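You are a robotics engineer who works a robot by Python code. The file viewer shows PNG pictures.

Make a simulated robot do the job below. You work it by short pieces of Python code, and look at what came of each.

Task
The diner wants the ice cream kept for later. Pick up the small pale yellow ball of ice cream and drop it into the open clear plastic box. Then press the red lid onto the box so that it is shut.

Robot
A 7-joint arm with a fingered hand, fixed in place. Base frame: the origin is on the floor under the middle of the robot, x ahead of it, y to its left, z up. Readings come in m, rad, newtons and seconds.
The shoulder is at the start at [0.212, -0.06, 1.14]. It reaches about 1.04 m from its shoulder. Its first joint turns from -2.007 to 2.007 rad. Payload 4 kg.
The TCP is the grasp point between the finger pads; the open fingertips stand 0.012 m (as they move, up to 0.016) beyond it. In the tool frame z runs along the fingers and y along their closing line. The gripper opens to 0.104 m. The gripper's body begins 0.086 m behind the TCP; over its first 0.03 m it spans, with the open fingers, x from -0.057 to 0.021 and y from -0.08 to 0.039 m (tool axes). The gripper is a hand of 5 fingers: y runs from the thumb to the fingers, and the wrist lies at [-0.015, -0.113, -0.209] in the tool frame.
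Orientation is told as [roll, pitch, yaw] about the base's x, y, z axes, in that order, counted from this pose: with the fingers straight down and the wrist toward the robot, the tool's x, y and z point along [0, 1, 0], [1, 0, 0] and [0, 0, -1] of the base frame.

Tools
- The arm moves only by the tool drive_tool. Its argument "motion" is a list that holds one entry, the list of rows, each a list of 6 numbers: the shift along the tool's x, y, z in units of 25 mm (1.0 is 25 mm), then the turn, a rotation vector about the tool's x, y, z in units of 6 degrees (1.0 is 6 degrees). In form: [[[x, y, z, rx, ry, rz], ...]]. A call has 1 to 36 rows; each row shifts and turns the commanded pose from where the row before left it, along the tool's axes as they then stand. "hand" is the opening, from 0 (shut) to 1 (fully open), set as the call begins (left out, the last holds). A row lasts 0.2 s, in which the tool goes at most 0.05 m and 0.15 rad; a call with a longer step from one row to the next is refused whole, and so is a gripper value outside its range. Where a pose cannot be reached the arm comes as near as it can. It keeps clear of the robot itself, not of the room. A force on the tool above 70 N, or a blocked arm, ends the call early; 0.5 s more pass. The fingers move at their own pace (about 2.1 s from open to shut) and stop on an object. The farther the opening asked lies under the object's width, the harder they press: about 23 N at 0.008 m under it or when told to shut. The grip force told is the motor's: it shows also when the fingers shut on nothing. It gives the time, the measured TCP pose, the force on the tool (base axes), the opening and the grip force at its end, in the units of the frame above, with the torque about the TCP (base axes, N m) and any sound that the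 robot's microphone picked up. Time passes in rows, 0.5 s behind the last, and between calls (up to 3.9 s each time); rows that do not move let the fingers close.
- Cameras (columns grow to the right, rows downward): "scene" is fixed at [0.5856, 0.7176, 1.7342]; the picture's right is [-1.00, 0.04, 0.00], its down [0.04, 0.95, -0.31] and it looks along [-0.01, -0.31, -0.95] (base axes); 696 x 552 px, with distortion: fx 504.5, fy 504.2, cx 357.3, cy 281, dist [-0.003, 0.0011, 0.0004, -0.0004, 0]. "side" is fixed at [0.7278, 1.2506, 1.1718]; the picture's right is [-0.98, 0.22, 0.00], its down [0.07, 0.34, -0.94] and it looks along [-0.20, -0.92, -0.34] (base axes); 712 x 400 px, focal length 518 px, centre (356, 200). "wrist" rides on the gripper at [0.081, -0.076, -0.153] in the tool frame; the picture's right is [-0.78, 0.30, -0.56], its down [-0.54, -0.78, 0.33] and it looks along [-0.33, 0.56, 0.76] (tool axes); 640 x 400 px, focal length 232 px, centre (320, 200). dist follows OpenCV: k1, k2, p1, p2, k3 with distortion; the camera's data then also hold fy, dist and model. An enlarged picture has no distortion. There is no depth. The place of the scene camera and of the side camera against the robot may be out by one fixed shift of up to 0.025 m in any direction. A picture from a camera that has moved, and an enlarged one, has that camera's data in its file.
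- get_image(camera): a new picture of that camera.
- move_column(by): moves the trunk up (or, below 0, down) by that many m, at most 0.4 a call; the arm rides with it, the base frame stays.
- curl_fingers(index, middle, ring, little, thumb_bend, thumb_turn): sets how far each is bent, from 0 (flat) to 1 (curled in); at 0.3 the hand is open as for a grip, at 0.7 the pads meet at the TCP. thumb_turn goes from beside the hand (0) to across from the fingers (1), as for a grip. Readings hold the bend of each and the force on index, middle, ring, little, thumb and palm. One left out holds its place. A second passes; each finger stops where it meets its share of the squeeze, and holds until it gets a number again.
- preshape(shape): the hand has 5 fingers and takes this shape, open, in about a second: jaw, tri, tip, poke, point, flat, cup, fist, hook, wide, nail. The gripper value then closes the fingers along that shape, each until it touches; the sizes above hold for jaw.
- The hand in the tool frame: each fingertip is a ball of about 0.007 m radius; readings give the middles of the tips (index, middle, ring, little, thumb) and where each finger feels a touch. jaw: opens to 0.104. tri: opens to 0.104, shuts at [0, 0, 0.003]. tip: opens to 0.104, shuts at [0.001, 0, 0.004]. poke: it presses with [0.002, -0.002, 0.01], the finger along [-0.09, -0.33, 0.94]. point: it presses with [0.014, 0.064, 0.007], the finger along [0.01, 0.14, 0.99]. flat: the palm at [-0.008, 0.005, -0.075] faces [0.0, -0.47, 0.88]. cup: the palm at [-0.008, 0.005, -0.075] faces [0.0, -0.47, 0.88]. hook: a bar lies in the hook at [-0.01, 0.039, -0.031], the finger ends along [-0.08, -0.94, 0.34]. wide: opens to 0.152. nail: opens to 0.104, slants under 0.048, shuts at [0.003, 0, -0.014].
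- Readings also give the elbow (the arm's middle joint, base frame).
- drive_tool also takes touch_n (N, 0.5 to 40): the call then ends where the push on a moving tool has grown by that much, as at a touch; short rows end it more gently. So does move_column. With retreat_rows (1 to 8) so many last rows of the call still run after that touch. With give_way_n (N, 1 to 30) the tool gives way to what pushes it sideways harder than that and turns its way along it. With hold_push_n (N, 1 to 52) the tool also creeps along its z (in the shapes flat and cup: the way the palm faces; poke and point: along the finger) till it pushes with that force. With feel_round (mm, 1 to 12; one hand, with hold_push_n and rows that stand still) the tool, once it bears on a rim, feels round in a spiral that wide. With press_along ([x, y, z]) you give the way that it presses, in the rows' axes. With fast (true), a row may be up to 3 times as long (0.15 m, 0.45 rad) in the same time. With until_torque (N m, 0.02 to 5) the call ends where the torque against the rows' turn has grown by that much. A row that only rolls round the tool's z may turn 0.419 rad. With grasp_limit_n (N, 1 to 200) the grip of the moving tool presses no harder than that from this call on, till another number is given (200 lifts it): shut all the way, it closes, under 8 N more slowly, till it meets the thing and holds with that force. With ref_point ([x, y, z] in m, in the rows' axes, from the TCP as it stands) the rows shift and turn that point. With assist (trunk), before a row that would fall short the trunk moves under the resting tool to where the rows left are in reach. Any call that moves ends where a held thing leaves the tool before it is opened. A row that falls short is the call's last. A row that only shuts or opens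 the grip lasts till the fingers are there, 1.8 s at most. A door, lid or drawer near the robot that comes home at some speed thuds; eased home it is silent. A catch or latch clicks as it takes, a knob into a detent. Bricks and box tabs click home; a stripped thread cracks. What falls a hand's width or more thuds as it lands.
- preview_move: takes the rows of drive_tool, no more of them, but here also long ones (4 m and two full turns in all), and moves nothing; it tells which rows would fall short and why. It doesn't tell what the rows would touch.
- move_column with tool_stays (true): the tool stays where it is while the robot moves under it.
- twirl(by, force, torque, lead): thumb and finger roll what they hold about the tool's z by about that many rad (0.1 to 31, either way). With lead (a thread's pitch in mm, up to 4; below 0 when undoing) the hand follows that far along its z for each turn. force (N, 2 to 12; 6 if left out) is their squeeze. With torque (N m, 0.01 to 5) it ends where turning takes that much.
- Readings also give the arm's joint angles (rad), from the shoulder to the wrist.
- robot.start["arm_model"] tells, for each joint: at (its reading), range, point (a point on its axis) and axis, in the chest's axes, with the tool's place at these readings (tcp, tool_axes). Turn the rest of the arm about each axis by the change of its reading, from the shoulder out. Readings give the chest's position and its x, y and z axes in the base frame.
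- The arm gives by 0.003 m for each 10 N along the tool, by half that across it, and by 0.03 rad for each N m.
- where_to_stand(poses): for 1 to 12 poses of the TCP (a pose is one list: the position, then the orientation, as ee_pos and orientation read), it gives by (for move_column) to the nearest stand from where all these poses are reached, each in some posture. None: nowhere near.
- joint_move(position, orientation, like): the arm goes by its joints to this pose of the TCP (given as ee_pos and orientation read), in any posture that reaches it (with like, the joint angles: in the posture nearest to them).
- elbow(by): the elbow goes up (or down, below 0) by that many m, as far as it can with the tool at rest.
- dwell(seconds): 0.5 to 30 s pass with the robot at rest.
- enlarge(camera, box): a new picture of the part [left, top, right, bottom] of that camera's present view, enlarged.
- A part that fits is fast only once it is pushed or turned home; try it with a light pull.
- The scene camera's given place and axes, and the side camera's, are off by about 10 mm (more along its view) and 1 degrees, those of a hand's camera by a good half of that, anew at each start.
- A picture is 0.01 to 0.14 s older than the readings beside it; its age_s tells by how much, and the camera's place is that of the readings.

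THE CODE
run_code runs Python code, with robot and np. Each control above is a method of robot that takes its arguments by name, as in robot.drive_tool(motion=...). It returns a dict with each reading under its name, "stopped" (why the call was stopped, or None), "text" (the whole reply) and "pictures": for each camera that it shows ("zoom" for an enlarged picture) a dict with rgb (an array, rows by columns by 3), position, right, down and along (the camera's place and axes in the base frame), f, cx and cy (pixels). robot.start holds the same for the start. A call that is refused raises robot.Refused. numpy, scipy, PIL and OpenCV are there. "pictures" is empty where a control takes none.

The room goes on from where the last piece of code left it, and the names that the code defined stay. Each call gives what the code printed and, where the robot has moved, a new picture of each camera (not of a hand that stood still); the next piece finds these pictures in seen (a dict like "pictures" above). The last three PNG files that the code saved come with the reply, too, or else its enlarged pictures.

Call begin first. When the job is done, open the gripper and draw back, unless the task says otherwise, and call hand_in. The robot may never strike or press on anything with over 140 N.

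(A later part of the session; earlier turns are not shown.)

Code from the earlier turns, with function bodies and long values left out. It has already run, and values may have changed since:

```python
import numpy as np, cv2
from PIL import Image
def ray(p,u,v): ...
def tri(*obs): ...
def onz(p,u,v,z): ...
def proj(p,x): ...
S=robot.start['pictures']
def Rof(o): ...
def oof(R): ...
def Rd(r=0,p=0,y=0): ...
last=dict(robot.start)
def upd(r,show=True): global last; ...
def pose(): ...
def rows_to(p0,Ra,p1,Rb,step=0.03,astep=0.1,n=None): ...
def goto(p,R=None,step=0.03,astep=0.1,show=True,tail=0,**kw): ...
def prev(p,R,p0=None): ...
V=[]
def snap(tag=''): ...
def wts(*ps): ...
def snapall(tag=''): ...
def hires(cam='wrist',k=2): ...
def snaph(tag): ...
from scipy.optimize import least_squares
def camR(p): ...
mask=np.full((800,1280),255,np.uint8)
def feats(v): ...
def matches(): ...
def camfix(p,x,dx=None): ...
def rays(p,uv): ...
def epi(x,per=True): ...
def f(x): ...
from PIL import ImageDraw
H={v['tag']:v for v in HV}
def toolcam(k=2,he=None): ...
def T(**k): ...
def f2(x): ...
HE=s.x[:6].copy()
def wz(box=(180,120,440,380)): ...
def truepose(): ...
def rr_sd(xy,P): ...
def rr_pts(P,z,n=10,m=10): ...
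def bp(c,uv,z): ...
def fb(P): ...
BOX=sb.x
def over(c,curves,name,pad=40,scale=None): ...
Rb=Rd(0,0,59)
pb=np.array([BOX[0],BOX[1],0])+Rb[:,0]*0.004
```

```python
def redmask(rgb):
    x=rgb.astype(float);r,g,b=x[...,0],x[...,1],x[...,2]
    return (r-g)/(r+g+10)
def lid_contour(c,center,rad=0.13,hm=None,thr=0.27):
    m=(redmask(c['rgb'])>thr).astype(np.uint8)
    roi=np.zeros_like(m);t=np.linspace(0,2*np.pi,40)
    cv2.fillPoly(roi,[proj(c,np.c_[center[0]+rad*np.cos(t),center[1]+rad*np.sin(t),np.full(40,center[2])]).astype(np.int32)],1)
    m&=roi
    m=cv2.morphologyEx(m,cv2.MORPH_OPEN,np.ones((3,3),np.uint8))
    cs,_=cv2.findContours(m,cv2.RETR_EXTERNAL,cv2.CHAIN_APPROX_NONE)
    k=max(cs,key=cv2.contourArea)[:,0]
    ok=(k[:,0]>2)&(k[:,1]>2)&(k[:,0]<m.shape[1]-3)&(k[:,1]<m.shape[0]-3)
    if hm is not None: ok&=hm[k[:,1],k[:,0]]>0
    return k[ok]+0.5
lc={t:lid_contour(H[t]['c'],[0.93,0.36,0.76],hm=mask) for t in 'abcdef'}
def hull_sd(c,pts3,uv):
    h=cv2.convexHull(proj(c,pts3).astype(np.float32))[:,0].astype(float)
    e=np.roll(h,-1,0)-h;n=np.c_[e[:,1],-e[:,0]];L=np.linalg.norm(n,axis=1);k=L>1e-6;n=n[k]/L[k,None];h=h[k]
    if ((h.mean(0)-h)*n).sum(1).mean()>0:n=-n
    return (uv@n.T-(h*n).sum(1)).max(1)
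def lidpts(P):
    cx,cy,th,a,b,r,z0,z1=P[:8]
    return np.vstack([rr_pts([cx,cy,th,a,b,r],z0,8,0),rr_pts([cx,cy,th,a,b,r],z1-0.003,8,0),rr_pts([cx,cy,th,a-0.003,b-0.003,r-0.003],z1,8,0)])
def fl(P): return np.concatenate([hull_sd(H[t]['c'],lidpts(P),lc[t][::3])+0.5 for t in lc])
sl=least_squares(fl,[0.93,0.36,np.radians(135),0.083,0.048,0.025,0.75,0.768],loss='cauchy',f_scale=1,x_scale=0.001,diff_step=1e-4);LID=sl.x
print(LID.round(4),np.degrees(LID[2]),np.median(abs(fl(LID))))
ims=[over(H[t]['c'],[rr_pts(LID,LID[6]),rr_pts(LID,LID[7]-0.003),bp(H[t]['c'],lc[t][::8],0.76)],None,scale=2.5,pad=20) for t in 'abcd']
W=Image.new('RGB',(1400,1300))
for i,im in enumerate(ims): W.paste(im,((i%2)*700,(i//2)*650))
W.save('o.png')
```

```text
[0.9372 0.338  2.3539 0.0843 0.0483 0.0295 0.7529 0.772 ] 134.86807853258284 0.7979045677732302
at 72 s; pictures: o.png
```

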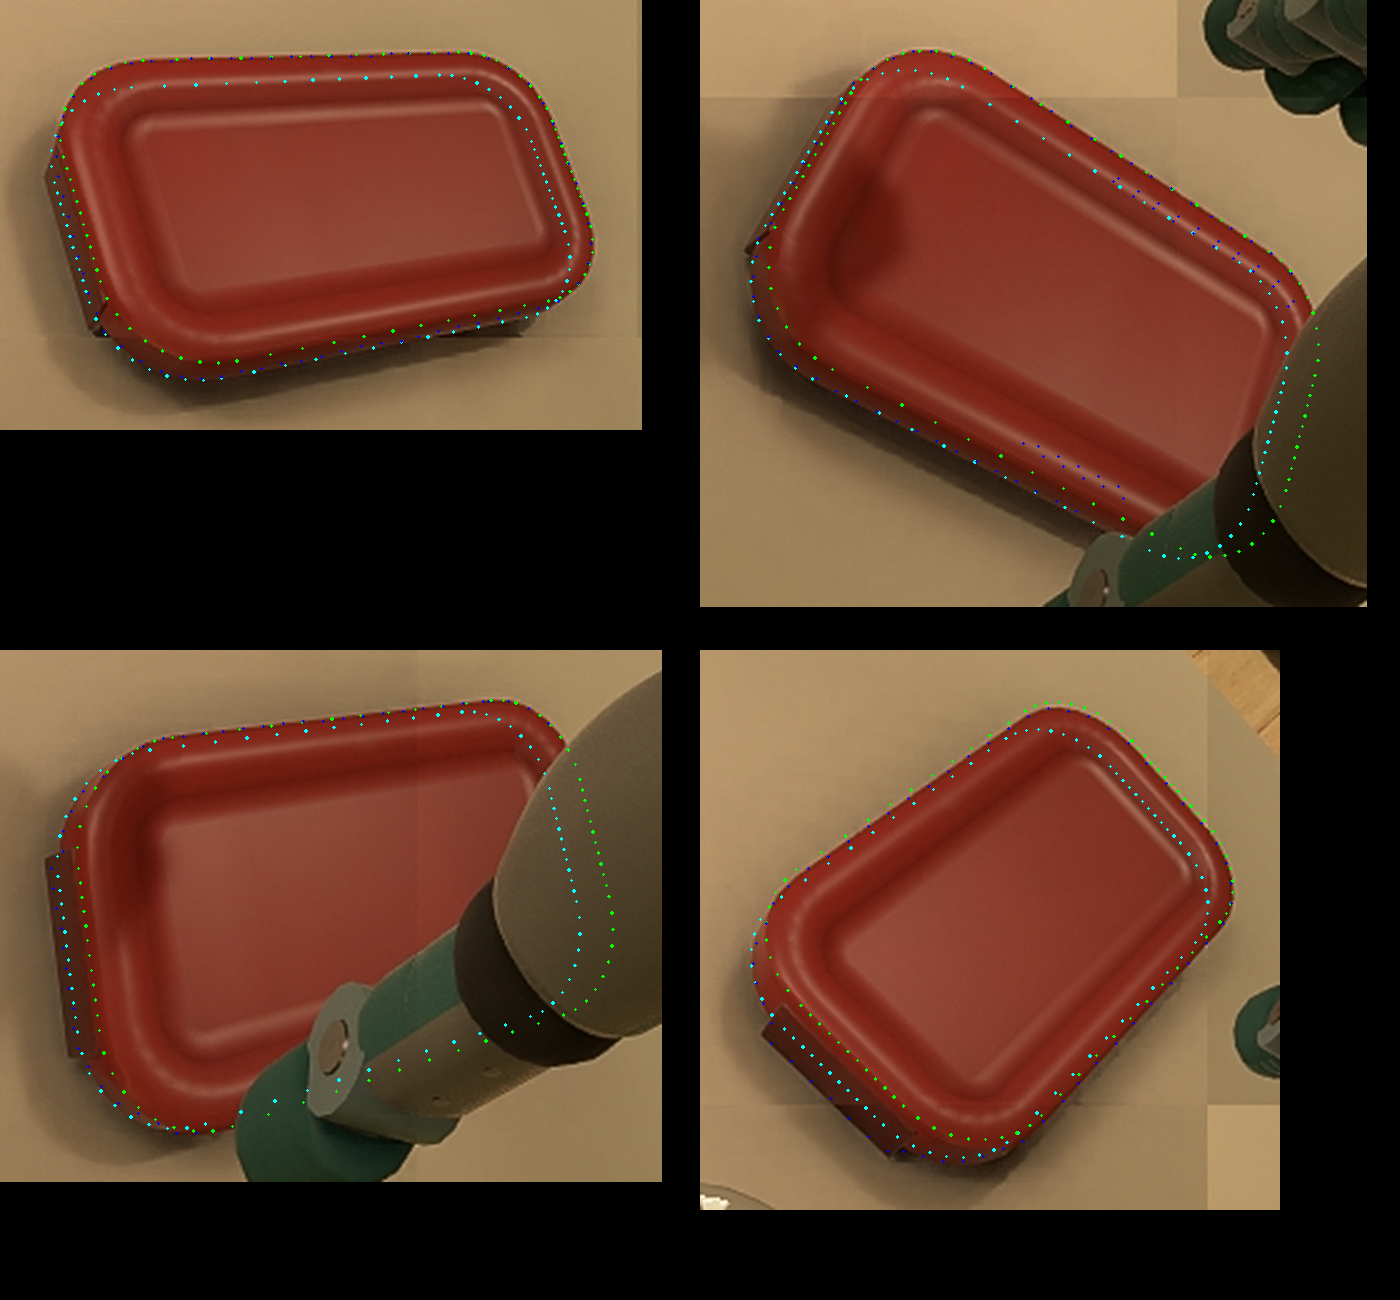

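```python
goto(pose()[0]+[0,0,0.03],Rb,step=0.015)
Rl=Rd(0,0,np.degrees(LID[2])-90)
upd(robot.drive_tool(motion=[[[0]*6]*4],hand=1.0,grasp_limit_n=200))
r=upd(robot.curl_fingers(index=0.24,middle=0.24,thumb_bend=0.24));print(r['fingertips'],r['bend'])
goto([LID[0],LID[1],0.87],Rl,step=0.025,tail=2)
goto([LID[0],LID[1],0.83],Rl,step=0.015,tail=2)
snaph('i');H['i']=V[-1];H['i']['c']=camfix(V[-1]['hi'],HE)
print(last['fingertips'],last['joint angles'],truepose()[0])
over(H['i']['c'],[rr_pts(LID,LID[6]),rr_pts(LID,LID[7]-0.003),rr_pts(BOX,BOX[6])],'o.png',scale=1.5)
```

```text
t 73.0 pos [0.7584, 0.4094, 0.8898] ori [ 0.3  0.  58.9] F [0.4, 0.2, -0.1] M [0.03, -0.02, -0.01] w 0.0658 ff 0.1 [0.0, 0.0, 0.0, 0.0, 0.1, 0.0] stop None {}
t 74.8 pos [0.7585, 0.4092, 0.8899] ori [ 0.3  0.  58.9] F [1.3, 0.2, -0.2] M [0.01, 0.04, 0.0] w 0.1038 ff 0.1 [0.1, 0.1, 0.2, 0.0, 0.1, 0.1] stop None {}
t 75.7 pos [0.7585, 0.4092, 0.8899] ori [ 0.3  0.  58.9] F [0.1, -0.4, -0.6] M [0.0, 0.01, 0.02] w 0.1129 ff 0.1 [0.0, 0.0, 0.1, 0.0, 0.0, 0.0] stop None {}
[[0.0057, 0.0637, 0.0014], [-0.0109, 0.0691, 0.0017], [-0.0249, -0.0073, -0.0551], [-0.036, -0.0098, -0.0618], [-0.0006, -0.0638, -0.0002]] [0.26, 0.24, 0.95, 0.96, 0.21, 0.97]
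t 77.8 pos [0.9369, 0.3387, 0.8715] ori [ 0.2  0.2 45. ] F [-0.5, 0.7, 0.1] M [-0.01, 0.07, -0.02] w 0.1132 ff 0.1 [0.0, 0.1, 0.2, 0.0, 0.1, 0.1] stop None {}
t 79.0 pos [0.9385, 0.338, 0.8291] ori [-0.2 -0.1 45. ] F [0.7, -0.2, 0.9] M [0.02, 0.03, -0.01] w 0.1133 ff 0.1 [0.1, 0.1, 0.0, 0.0, 0.0, 0.0] stop None {}
[[0.0067, 0.0652, 0.0018], [-0.0109, 0.0691, 0.0017], [-0.0249, -0.0073, -0.0551], [-0.036, -0.0098, -0.0618], [-0.001, -0.0651, 0.0]] [-0.241, 0.873, 0.401, 1.253, -0.199, 0.442, -0.223] [0.93581217 0.33711811 0.83021365]
at 79 s; pictures: scene, wrist, side, o.png
```

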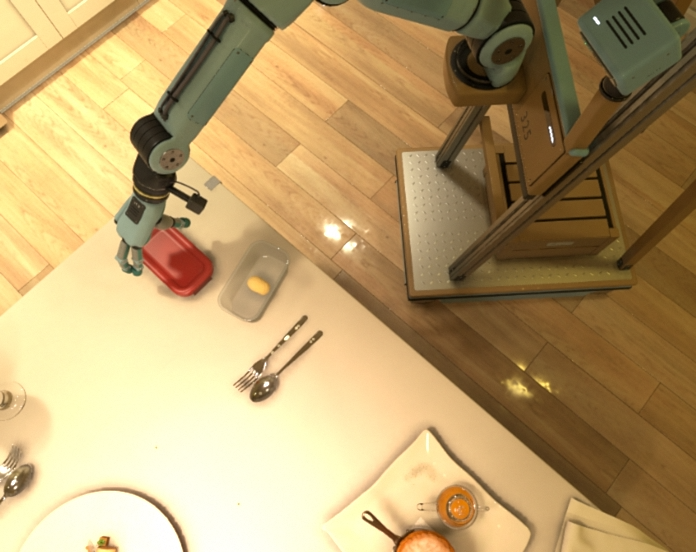

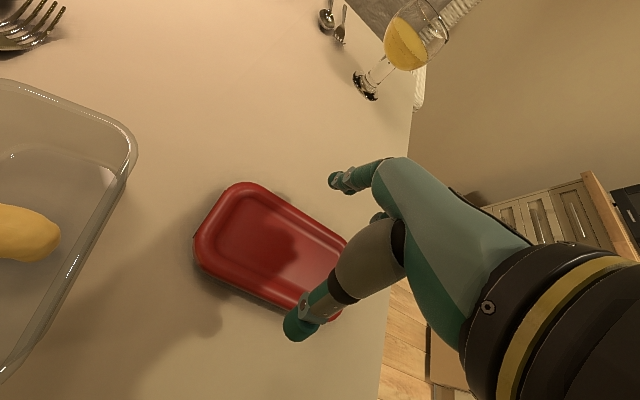

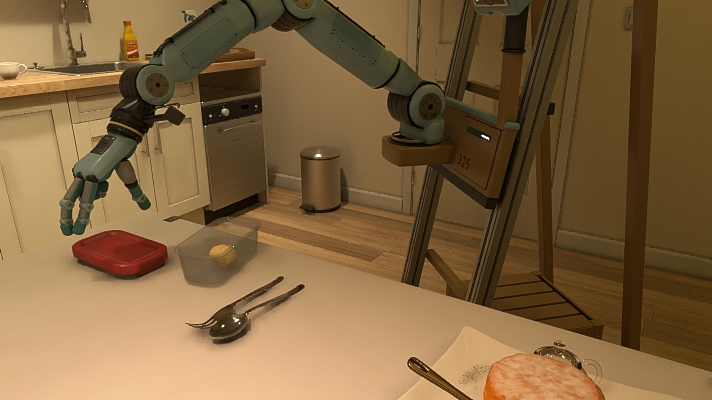

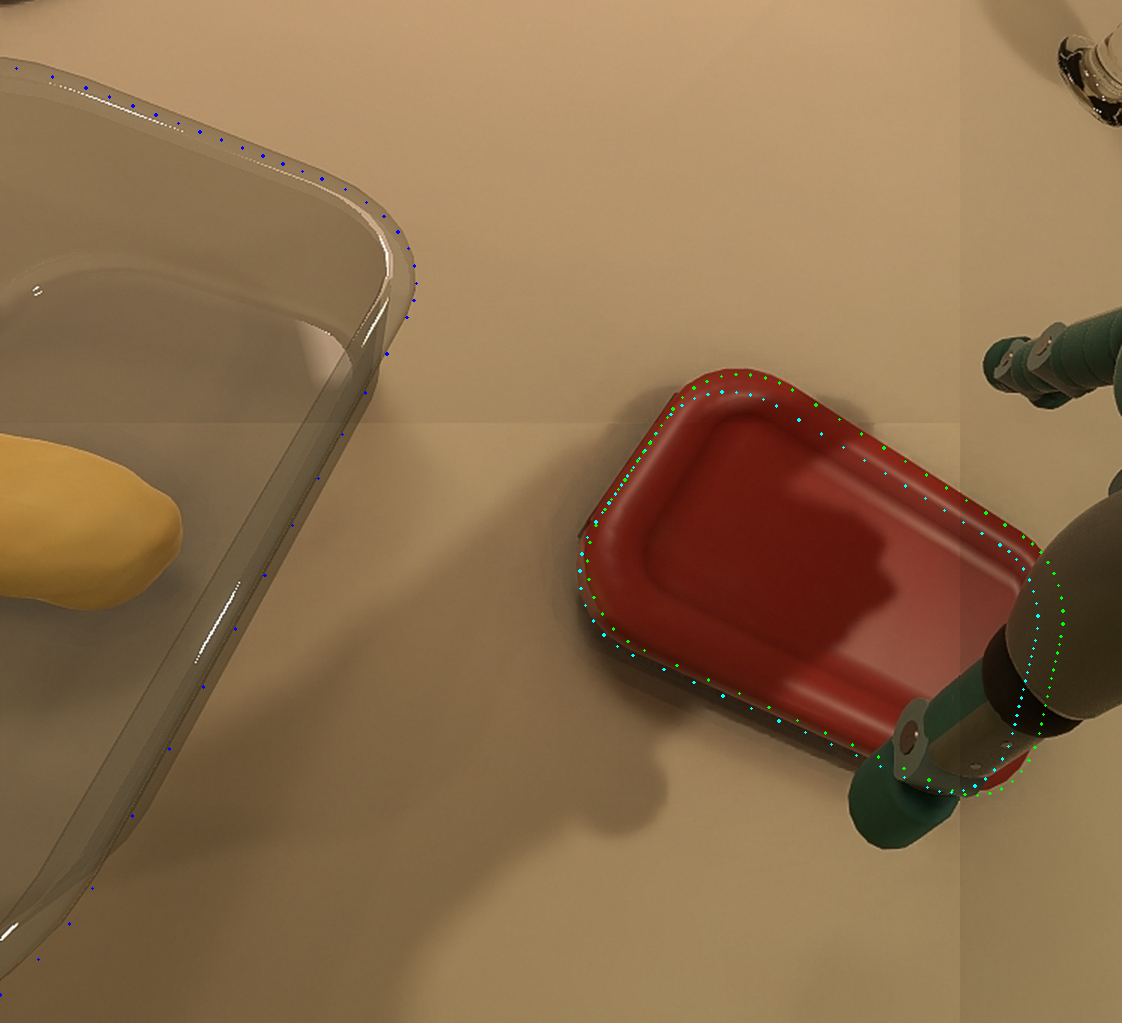

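```python
lc['i']=lid_contour(H['i']['c'],[0.93,0.35,0.76],hm=mask)
pl=np.array([LID[0]+0.0003,LID[1]+0.0008,0])
goto(pl+[0,0,0.79],Rl,step=0.01,tail=2,touch_n=4)
goto(pl+[0,0,0.7635],Rl,step=0.005,tail=2,touch_n=3)
print(last.get('touch'),last['fingertips'],truepose()[0])
c=wz((180,140,420,380))
over(c,[rr_pts(LID,LID[6]),rr_pts(LID,LID[7]-0.003)],'o.png',scale=1.5,pad=200)
Image.fromarray(robot.enlarge(camera='side',box=[50,190,190,290])['pictures']['zoom']['rgb']).save('o3.png')
```

```text
t 81.1 pos [0.9372, 0.3388, 0.7932] ori [-0.2 -0.1 45. ] F [0.2, 0.4, 0.5] M [0.03, 0.0, -0.04] w 0.1136 ff 0.1 [0.0, 0.0, 0.1, 0.1, 0.0, 0.1] stop None {}
t 83.1 pos [0.9364, 0.337, 0.7613] ori [-0.2  0.1 44.6] F [0.0, -1.4, 2.1] M [-0.04, 0.05, 0.05] w 0.1146 ff 0.9 [0.2, 0.0, 0.0, 0.1, 1.9, 0.0] stop None {}
[None, None, None, None, [0.0012, -0.051, -0.0143]] [[0.007, 0.0651, 0.0005], [-0.0109, 0.0691, 0.0017], [-0.0249, -0.0073, -0.0551], [-0.036, -0.0098, -0.0618], [-0.0001, -0.0653, 0.0003]] [0.93536741 0.33688832 0.76172095]
at 83 s; pictures: scene, wrist, side, o.png, o3.png
```

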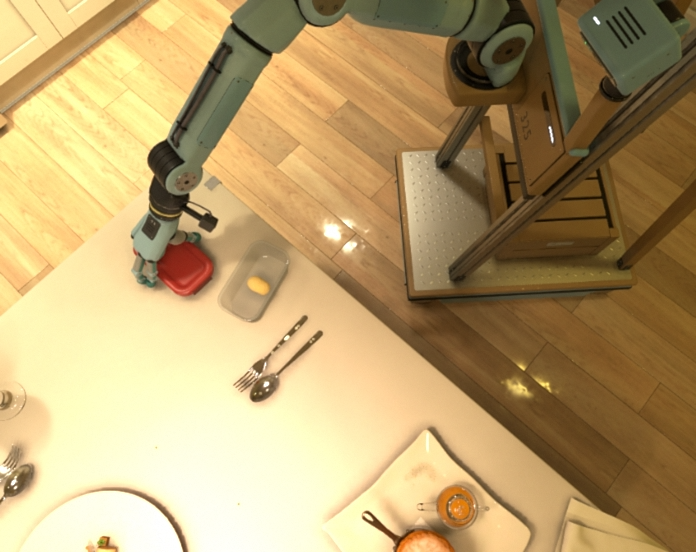

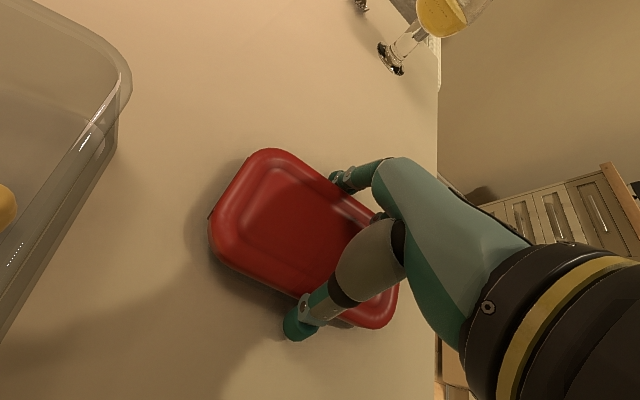

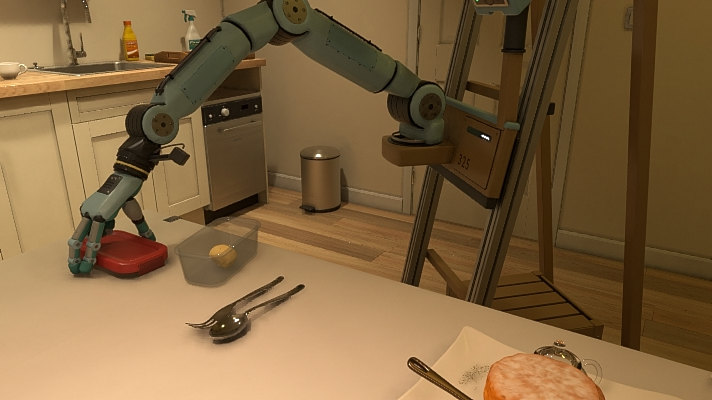

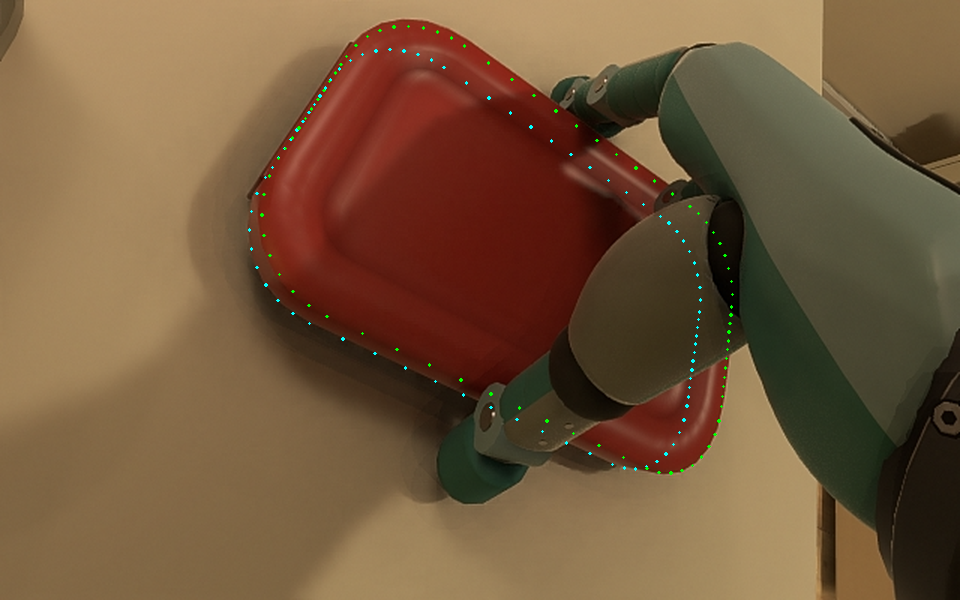

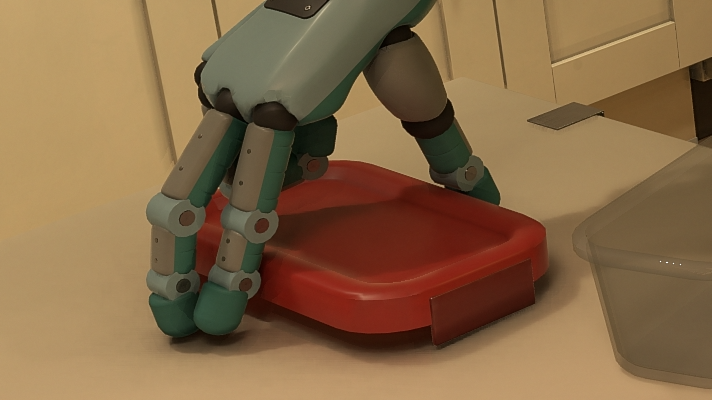

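```python
goto(pl+[0,0,0.768],Rl,step=0.004,tail=2)
r=upd(robot.drive_tool(motion=[[[0]*6]*8],hand=0.8,grasp_limit_n=10));print(r['text'])
c=wz((180,140,420,380))
over(c,[rr_pts(LID,LID[6]),rr_pts(LID,LID[7]-0.003)],'o.png',scale=1.5,pad=200)
Image.fromarray(robot.enlarge(camera='side',box=[50,190,190,290])['pictures']['zoom']['rgb']).save('o3.png')
```

```text
t 84.0 pos [0.9381, 0.3407, 0.7668] ori [ 0.2 -0.2 45. ] F [-0.5, -0.1, 0.1] M [-0.02, 0.01, -0.02] w 0.1146 ff 0.2 [0.0, 0.0, 0.1, 0.0, 0.1, 0.1] stop None {}
t 86.3 pos [0.9377, 0.3387, 0.7701] ori [ 0.2 -0.1 45. ] F [-0.4, 0.3, 2.3] M [-0.03, 0.05, 0.01] w 0.0943 ff 10.1 [8.1, 3.9, 0.0, 0.0, 12.3, 0.0] stop None {}
t: 86.3
ee_pos: [0.9377, 0.3387, 0.7701]
orientation: [0.003, -0.002, 0.785]
contact_force: [-0.4, 0.3, 2.3]
mean force: [0.06, -0.06, 1.71]
moment: [-0.03, 0.05, 0.01]
width: 0.0943
finger_force: 10.1
shape: tri
bend: [0.34, 0.34, 1.0, 1.0, 0.19, 0.98]
finger forces: [8.1, 3.9, 0.0, 0.0, 12.3, 0.0]
fingertips: [[0.0077, 0.0537, 0.0037], [-0.0089, 0.0538, 0.0035], [-0.0255, -0.0051, -0.0652], [-0.037, -0.0052, -0.0716], [-0.0003, -0.0584, 0.0018]]
touch: [[0.0097, 0.0492, -0.0062], [-0.0086, 0.0489, 0.0032], -, -, [0.0014, -0.0493, -0.0083]]
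joint angles: [-0.248, 0.951, 0.387, 1.272, -0.208, 0.346, -0.23]
elbow: [0.6003, 0.0473, 1.1538]
joints allow a turn about the tool's z of: [1.92, -1.047]
trunk travel left (down, up): [-0.474, 0.436]
chest position: [0.2504, -0.0002, 0.9387]
chest axes: [[1.0, 0.0, -0.0012], [0.0, 1.0, -0.0002], [0.0012, 0.0002, 1.0]]
at 86 s; pictures: scene, wrist, side, o.png, o3.png
```

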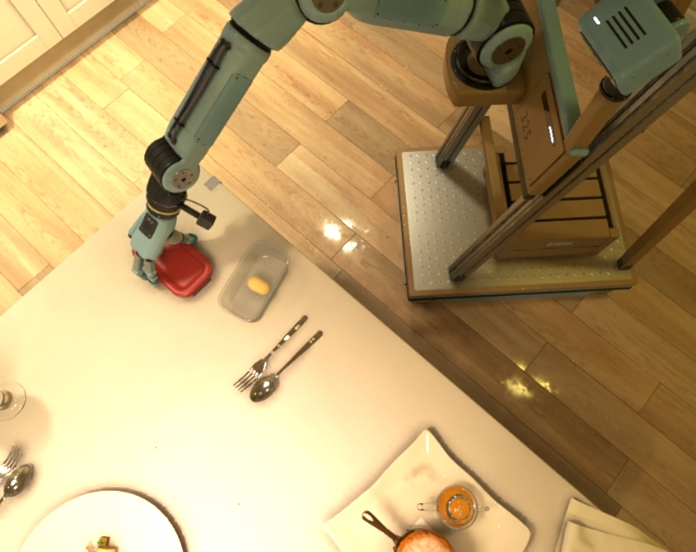

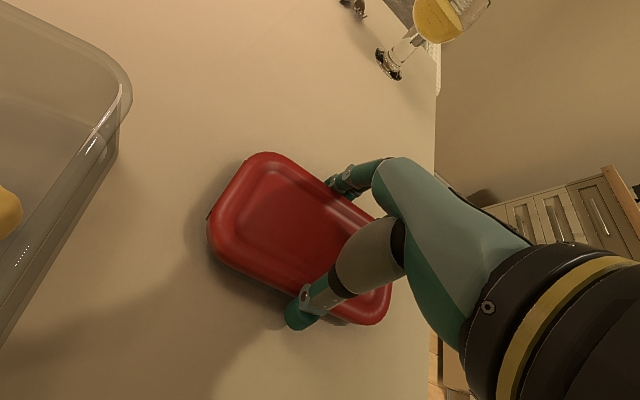

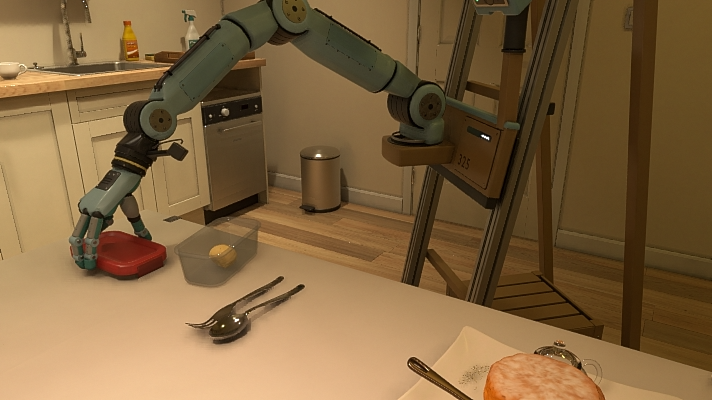

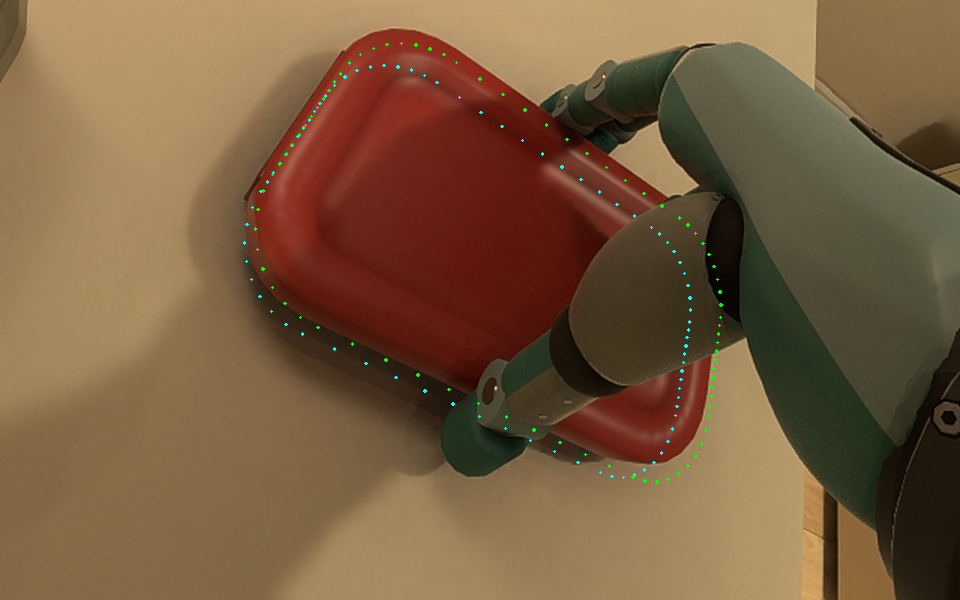

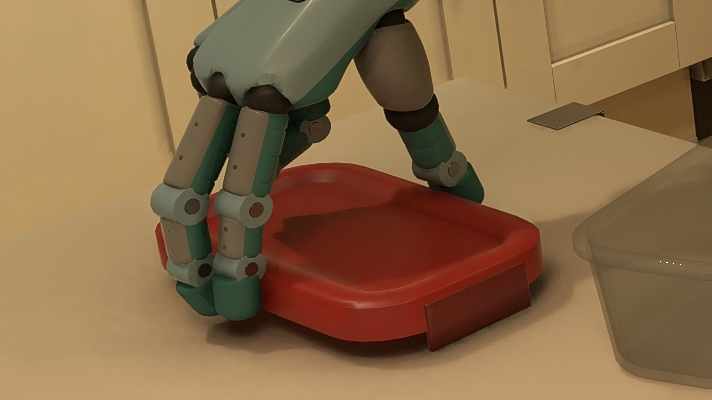

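```python
c_on_table=hires()
goto(pose()[0]+[0,0,0.02],None,step=0.004,tail=2)
print(last.get('touch'))
goto(pose()[0]+[0,0,0.07],None,step=0.01,tail=2)
print(last.get('touch'))
c_lift=hires()
Image.fromarray(c_lift['rgb']).save('o.png')
Image.fromarray(robot.enlarge(camera='side',box=[40,150,190,260])['pictures']['zoom']['rgb']).save('o3.png')
```

```text
t 88.3 pos [0.9379, 0.339, 0.7874] ori [ 0.2  0.  45. ] F [0.9, 0.9, -0.3] M [-0.01, 0.0, -0.01] w 0.072 ff 9.2 [0.2, 0.1, 0.0, 0.0, 0.0, 0.1] stop stopped in row 8: the held thing left the tool; the commanded pose is now the measured one {}
None
t 90.5 pos [0.9382, 0.3386, 0.8573] ori [ 0.2  0.  45. ] F [-0.4, 0.6, 0.4] M [-0.02, -0.02, 0.07] w 0.0825 ff 0.1 [0.0, 0.1, 0.0, 0.0, 0.0, 0.0] stop None {}
None
at 91 s; pictures: scene, wrist, side, o.png, o3.png
```

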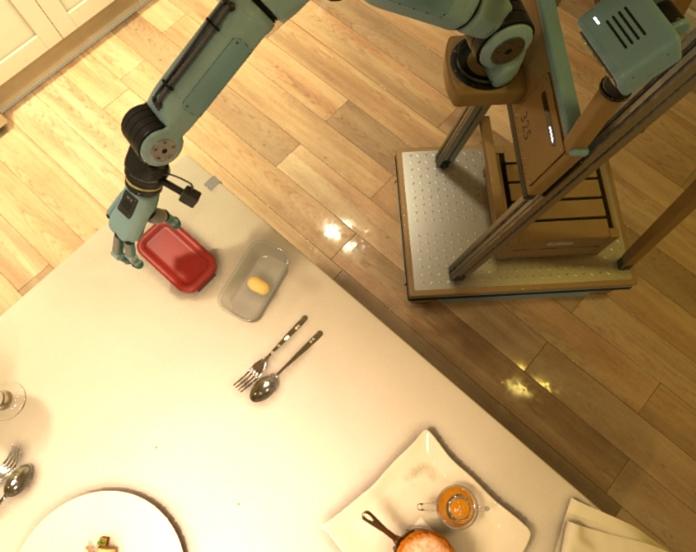

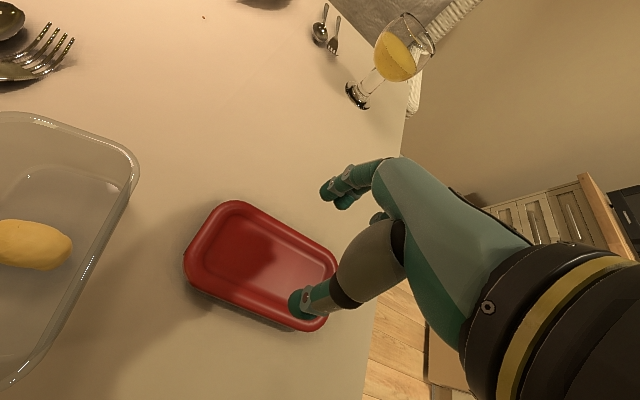

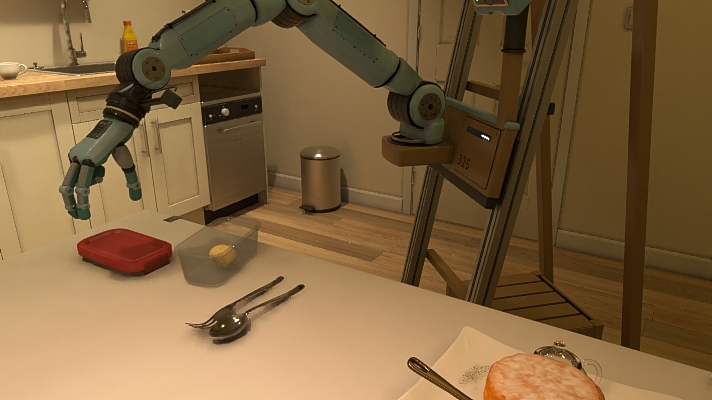

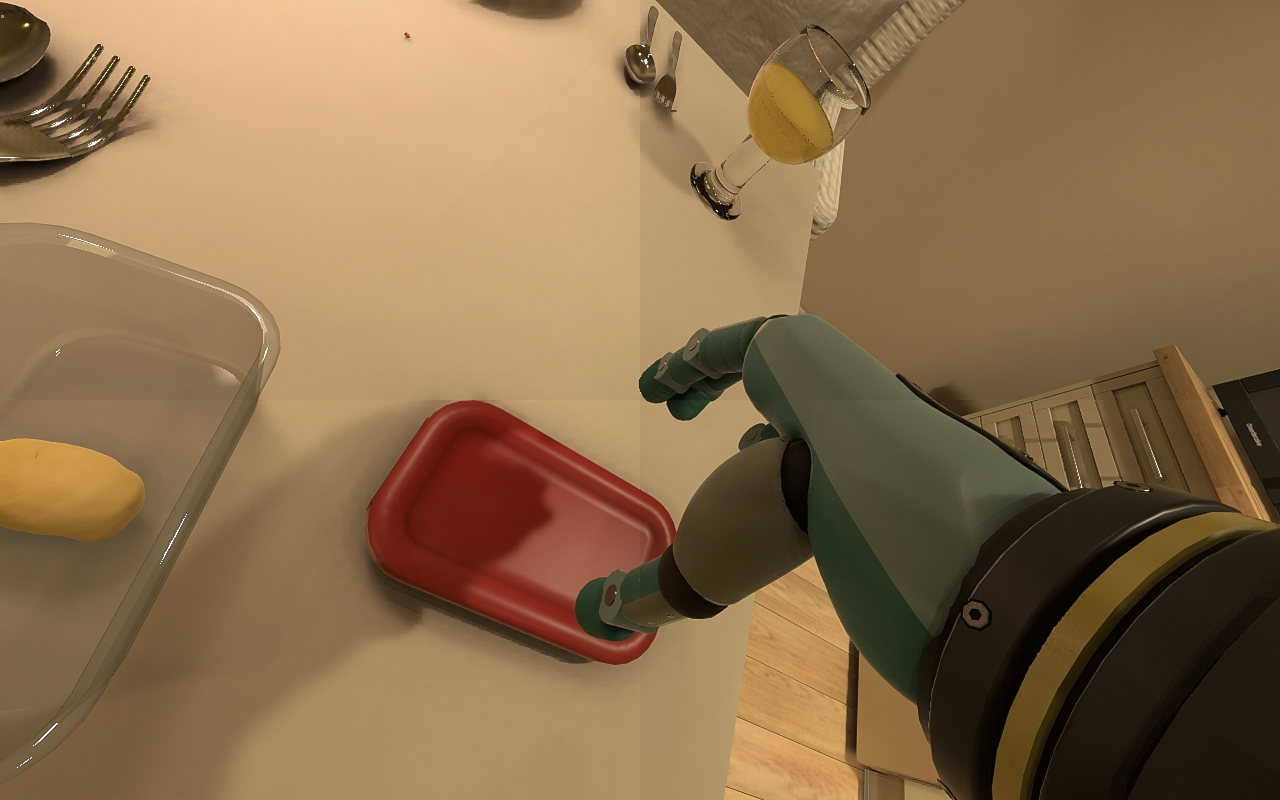

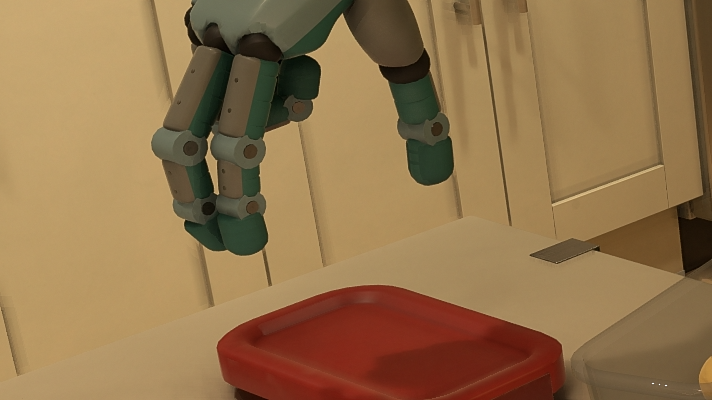

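```python
goto([0.90,0.40,0.88],Rd(0,0,10),step=0.02,tail=2)
def prof(label):
    a,R=pose();u=proj(S['side'],a+[0,0,0.035])+[-8,0]
    z=robot.enlarge(camera='side',box=[int(u[0]-60),int(u[1]-40),int(u[0]+60),int(u[1]+35)])['pictures']['zoom']
    im=Image.fromarray(z['rgb']);ImageDraw.Draw(im).text((5,5),label,fill='white');print(label,last['width'],last['bend'],last['fingertips']);return im
ims=[]
upd(robot.drive_tool(motion=[[[0]*6]*5],hand=0.92,grasp_limit_n=200),False);ims.append(prof('tri .096'))
upd(robot.preshape(shape='jaw'),False);upd(robot.drive_tool(motion=[[[0]*6]*5],hand=0.92),False);ims.append(prof('jaw .096'))
upd(robot.preshape(shape='wide'),False);ims.append(prof('wide'));upd(robot.drive_tool(motion=[[[0]*6]*7],hand=0.63),False);ims.append(prof('wide .096'))
upd(robot.preshape(shape='jaw'),False)
upd(robot.curl_fingers(index=0.23,middle=0.23,ring=0.23,thumb_bend=0.42),False);upd(robot.dwell(seconds=1),False);ims.append(prof('asym'))
upd(robot.curl_fingers(index=0.15,middle=0.15,ring=0.15,thumb_bend=0.52),False);upd(robot.dwell(seconds=1),False);ims.append(prof('asym2'))
W=Image.new('RGB',(1424,1200))
for i,im in enumerate(ims): W.paste(im,((i%2)*712,(i//2)*400))
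W.save('o.png')
```

```text
t 92.4 pos [0.9004, 0.399, 0.8811] ori [-0.1  0.1  9.9] F [0.2, -0.4, 0.1] M [0.02, 0.02, -0.04] w 0.0825 ff 0.1 [0.1, 0.0, 0.0, 0.0, 0.0, 0.1] stop None {}
tri .096 0.096 [0.33, 0.34, 0.95, 0.96, 0.33, 0.98] [[0.0087, 0.0548, 0.0036], [-0.0092, 0.0545, 0.0038], [-0.0253, -0.007, -0.0555], [-0.0359, -0.0095, -0.0615], [0.0005, -0.0556, 0.0034]]
jaw .096 0.0954 [0.34, 0.33, 0.33, 0.36, 0.35, 0.98] [[0.0066, 0.0512, 0.0043], [-0.011, 0.0542, 0.0043], [-0.0272, 0.0549, 0.001], [-0.0419, 0.0514, -0.0163], [-0.0003, -0.0564, 0.0024]]
wide 0.1477 [0.15, 0.18, 0.15, 0.04, 0.0, 1.0] [[0.0061, 0.0816, -0.0124], [-0.0115, 0.079, -0.0103], [-0.028, 0.081, -0.0138], [-0.045, 0.0738, -0.0342], [0.0005, -0.0828, -0.0139]]
wide .096 0.0962 [0.33, 0.33, 0.33, 0.34, 0.34, 0.98] [[0.0056, 0.0542, 0.004], [-0.0112, 0.0547, 0.0043], [-0.0262, 0.0563, 0.0001], [-0.0428, 0.0543, -0.0184], [0.0002, -0.0566, 0.0031]]
asym 0.0963 [0.24, 0.23, 0.23, 0.31, 0.42, 0.97] [[0.0078, 0.0663, -0.0003], [-0.0108, 0.0711, 0.0017], [-0.0282, 0.0705, -0.0024], [-0.043, 0.0569, -0.0189], [0.003, -0.0449, 0.0024]]
asym2 0.0968 [0.14, 0.15, 0.15, 0.31, 0.39, 0.98] [[0.0086, 0.0801, -0.0092], [-0.0111, 0.0842, -0.0028], [-0.0303, 0.0799, -0.0098], [-0.043, 0.0569, -0.0189], [0.0052, -0.0308, 0.0026]]
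at 105 s; pictures: scene, wrist, side, o.png
```

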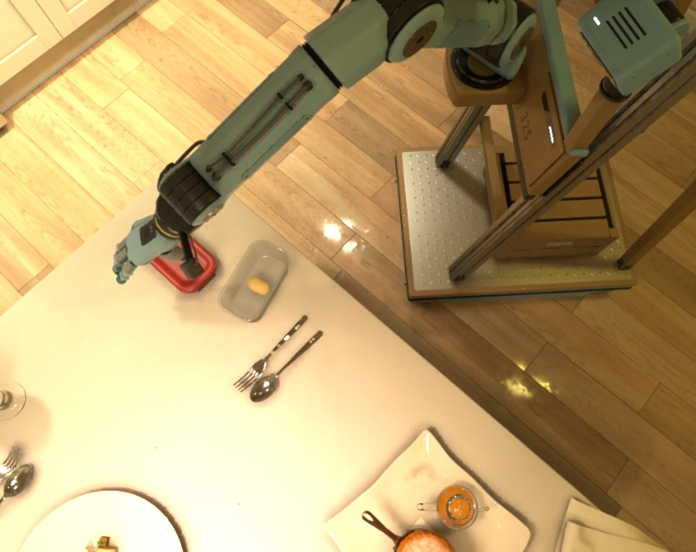

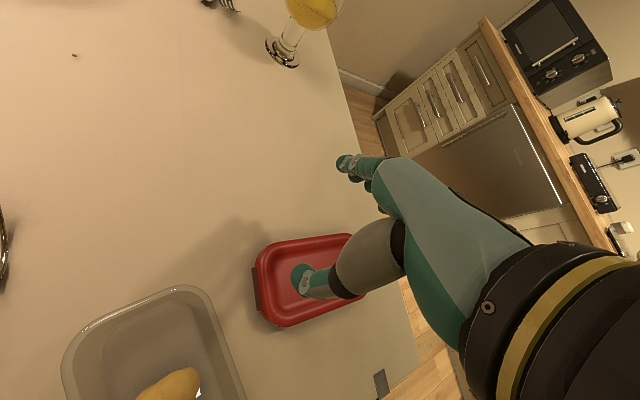

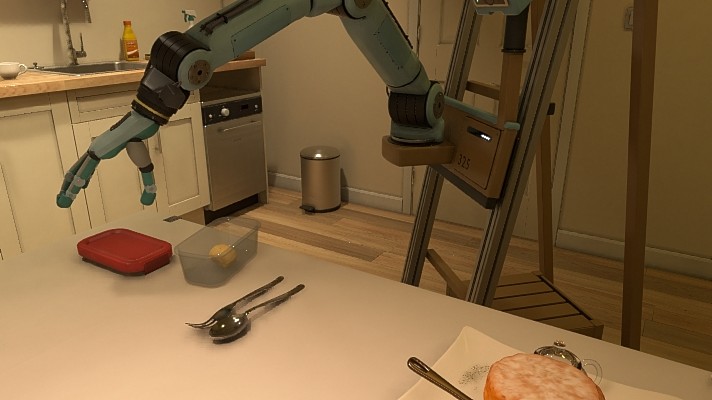

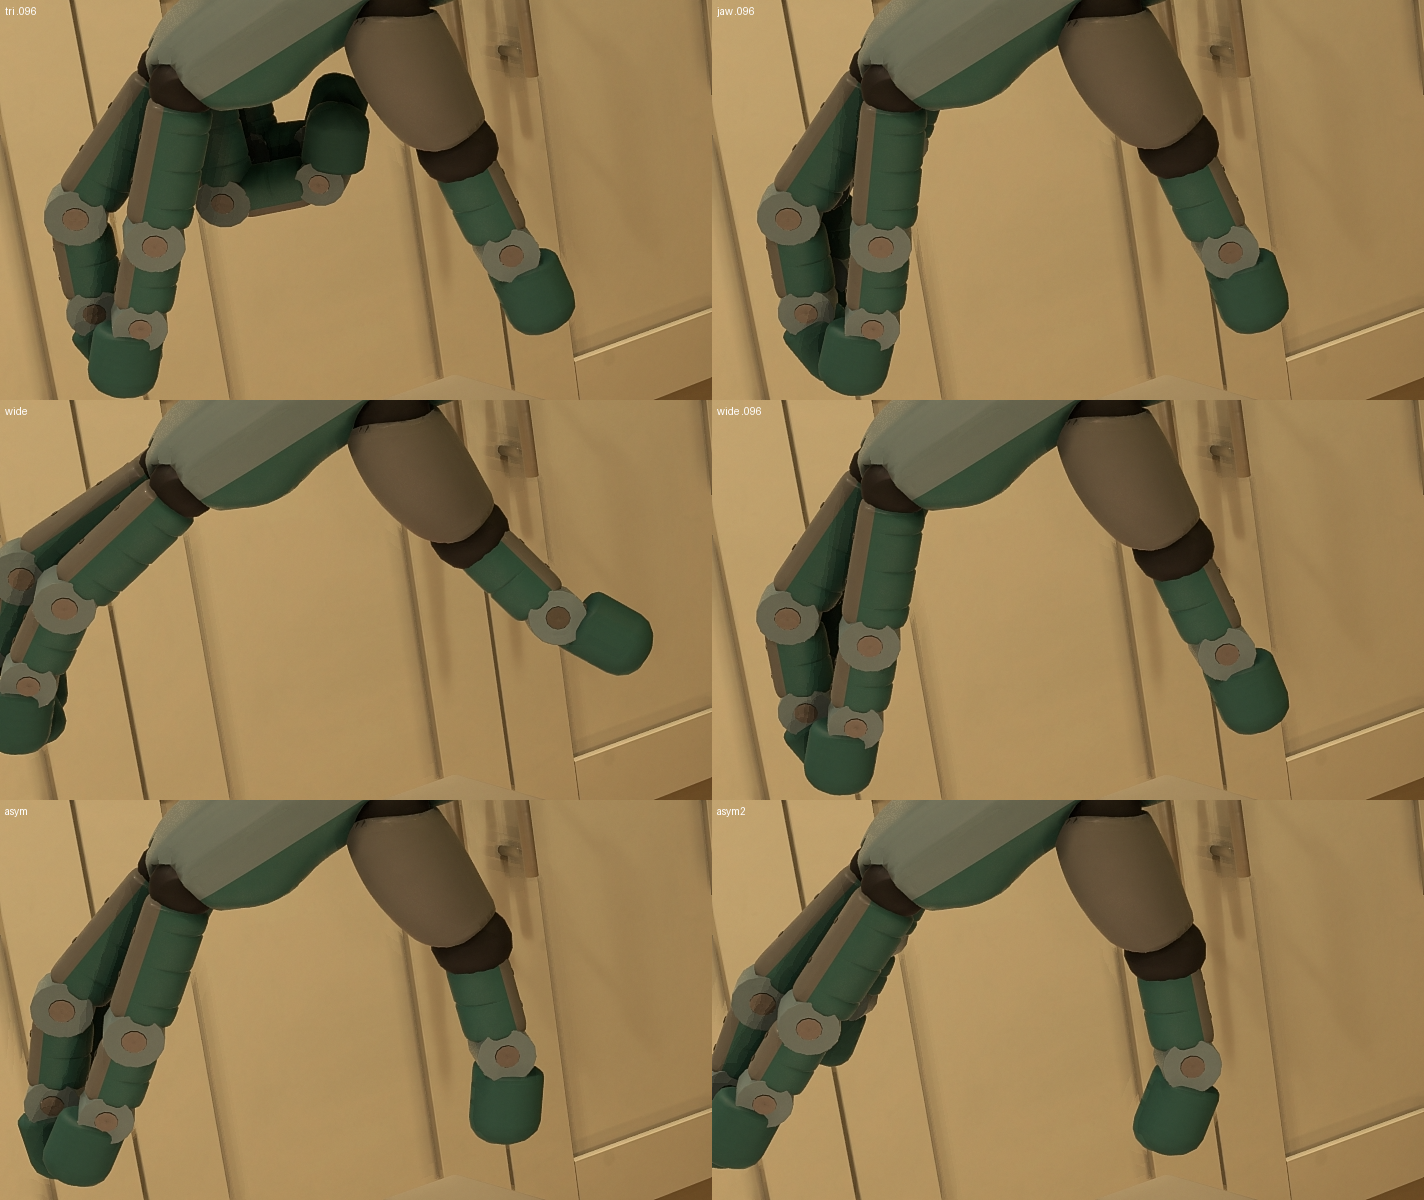

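```python
upd(robot.curl_fingers(index=0.2,middle=0.2,ring=0.2,little=0.2,thumb_bend=0.37,thumb_turn=1.0));upd(robot.dwell(seconds=1));print(last['fingertips'],last['bend'])
def addview(t):
    snaph(t);H[t]=V[-1];H[t]['c']=camfix(V[-1]['hi'],HE)
def handmask(c):
    x=c['rgb'].astype(float);m=((x[...,1]>x[...,0]*0.8)&(x[...,0]<135)).astype(np.uint8)
    m=cv2.dilate(m,np.ones((13,13),np.uint8));return (1-m)*(mask2>0)
mask2=np.full((800,1280),255,np.uint8)
cv2.fillPoly(mask2,[np.array([[735,345],[760,305],[820,305],[910,365],[1070,478],[1150,472],[1280,505],[1280,800],[920,800],[905,705],[830,630],[800,565],[720,630],[670,625],[650,560],[665,500],[700,450],[740,425]])],0)
addview('j')
goto([0.86,0.33,0.89],Rd(0,0,5),step=0.02,tail=2);addview('k')
goto([0.90,0.29,0.87],Rd(0,0,45),step=0.02,tail=2);addview('l')
H['m']={'c':camfix(c_lift,HE)}
def fitlid(tags,P0,hm=handmask):
    lc={t:lid_contour(H[t]['c'],[P0[0],P0[1],0.76],hm=hm(H[t]['c'])) for t in tags}
    def fl(x): 
        P=np.r_[x[:3],P0[3:6],P0[6]+x[3],P0[7]+x[3]]
        return np.concatenate([hull_sd(H[t]['c'],lidpts(P),lc[t][::3])+0.5 for t in lc])
    s=least_squares(fl,np.r_[P0[:3],0.0001],loss='cauchy',f_scale=1,x_scale=0.001);x=s.x
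    print('med',np.median(abs(fl(x))))
    return np.r_[x[:3],P0[3:6],P0[6]+x[3],P0[7]+x[3]]
LID2=fitlid('jklm',LID+[-0.006,-0.004,0,0,0,0,0,0]);print(LID2.round(4),np.degrees(LID2[2]))
def sheet(ims,name,w=700,h=650):
    W=Image.new('RGB',(2*w,h*((len(ims)+1)//2)))
    for i,im in enumerate(ims): W.paste(im,((i%2)*w,(i//2)*h))
    W.save(name)
sheet([over(H[t]['c'],[rr_pts(LID2,LID2[6]),rr_pts(LID2,LID2[7]-0.003)],None,scale=2,pad=20) for t in 'jklm'],'o.png',h=580)
```

```text
t 106.3 pos [0.9003, 0.3991, 0.8808] ori [-0.1  0.1 10. ] F [-0.4, 0.0, -0.9] M [0.01, -0.01, 0.0] w 0.1111 ff 0.1 [0.0, 0.0, 0.0, 0.1, 0.1, 0.0] stop None {}
t 107.3 pos [0.9003, 0.3991, 0.8808] ori [-0.1  0.1 10. ] F [-0.1, -0.7, 0.1] M [0.04, 0.0, 0.01] w 0.1121 ff 0.0 [0.0, 0.0, 0.1, 0.0, 0.0, 0.0] stop None {}
[[0.0076, 0.0723, -0.0041], [-0.0117, 0.0761, 0.0005], [-0.0294, 0.0739, -0.0055], [-0.0461, 0.0642, -0.0235], [-0.0001, -0.0542, 0.0032]] [0.2, 0.2, 0.2, 0.21, 0.33, 0.98]
t 108.8 pos [0.8603, 0.3311, 0.8886] ori [0.4 0.  5.1] F [0.3, -0.1, 0.0] M [-0.05, 0.01, 0.02] w 0.1121 ff 0.0 [0.1, 0.1, 0.0, 0.0, 0.1, 0.0] stop None {}
t 111.0 pos [0.9017, 0.2902, 0.8701] ori [-0.1 -0.1 45. ] F [0.4, 0.2, 0.0] M [-0.01, 0.0, 0.01] w 0.1121 ff 0.0 [0.0, 0.0, 0.0, 0.0, 0.0, 0.0] stop None {}
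med 3.1735079864482714
[0.929  0.3326 2.3575 0.0843 0.0483 0.0295 0.7548 0.7738] 135.07474119293067
at 111 s; pictures: scene, wrist, side, o.png
```

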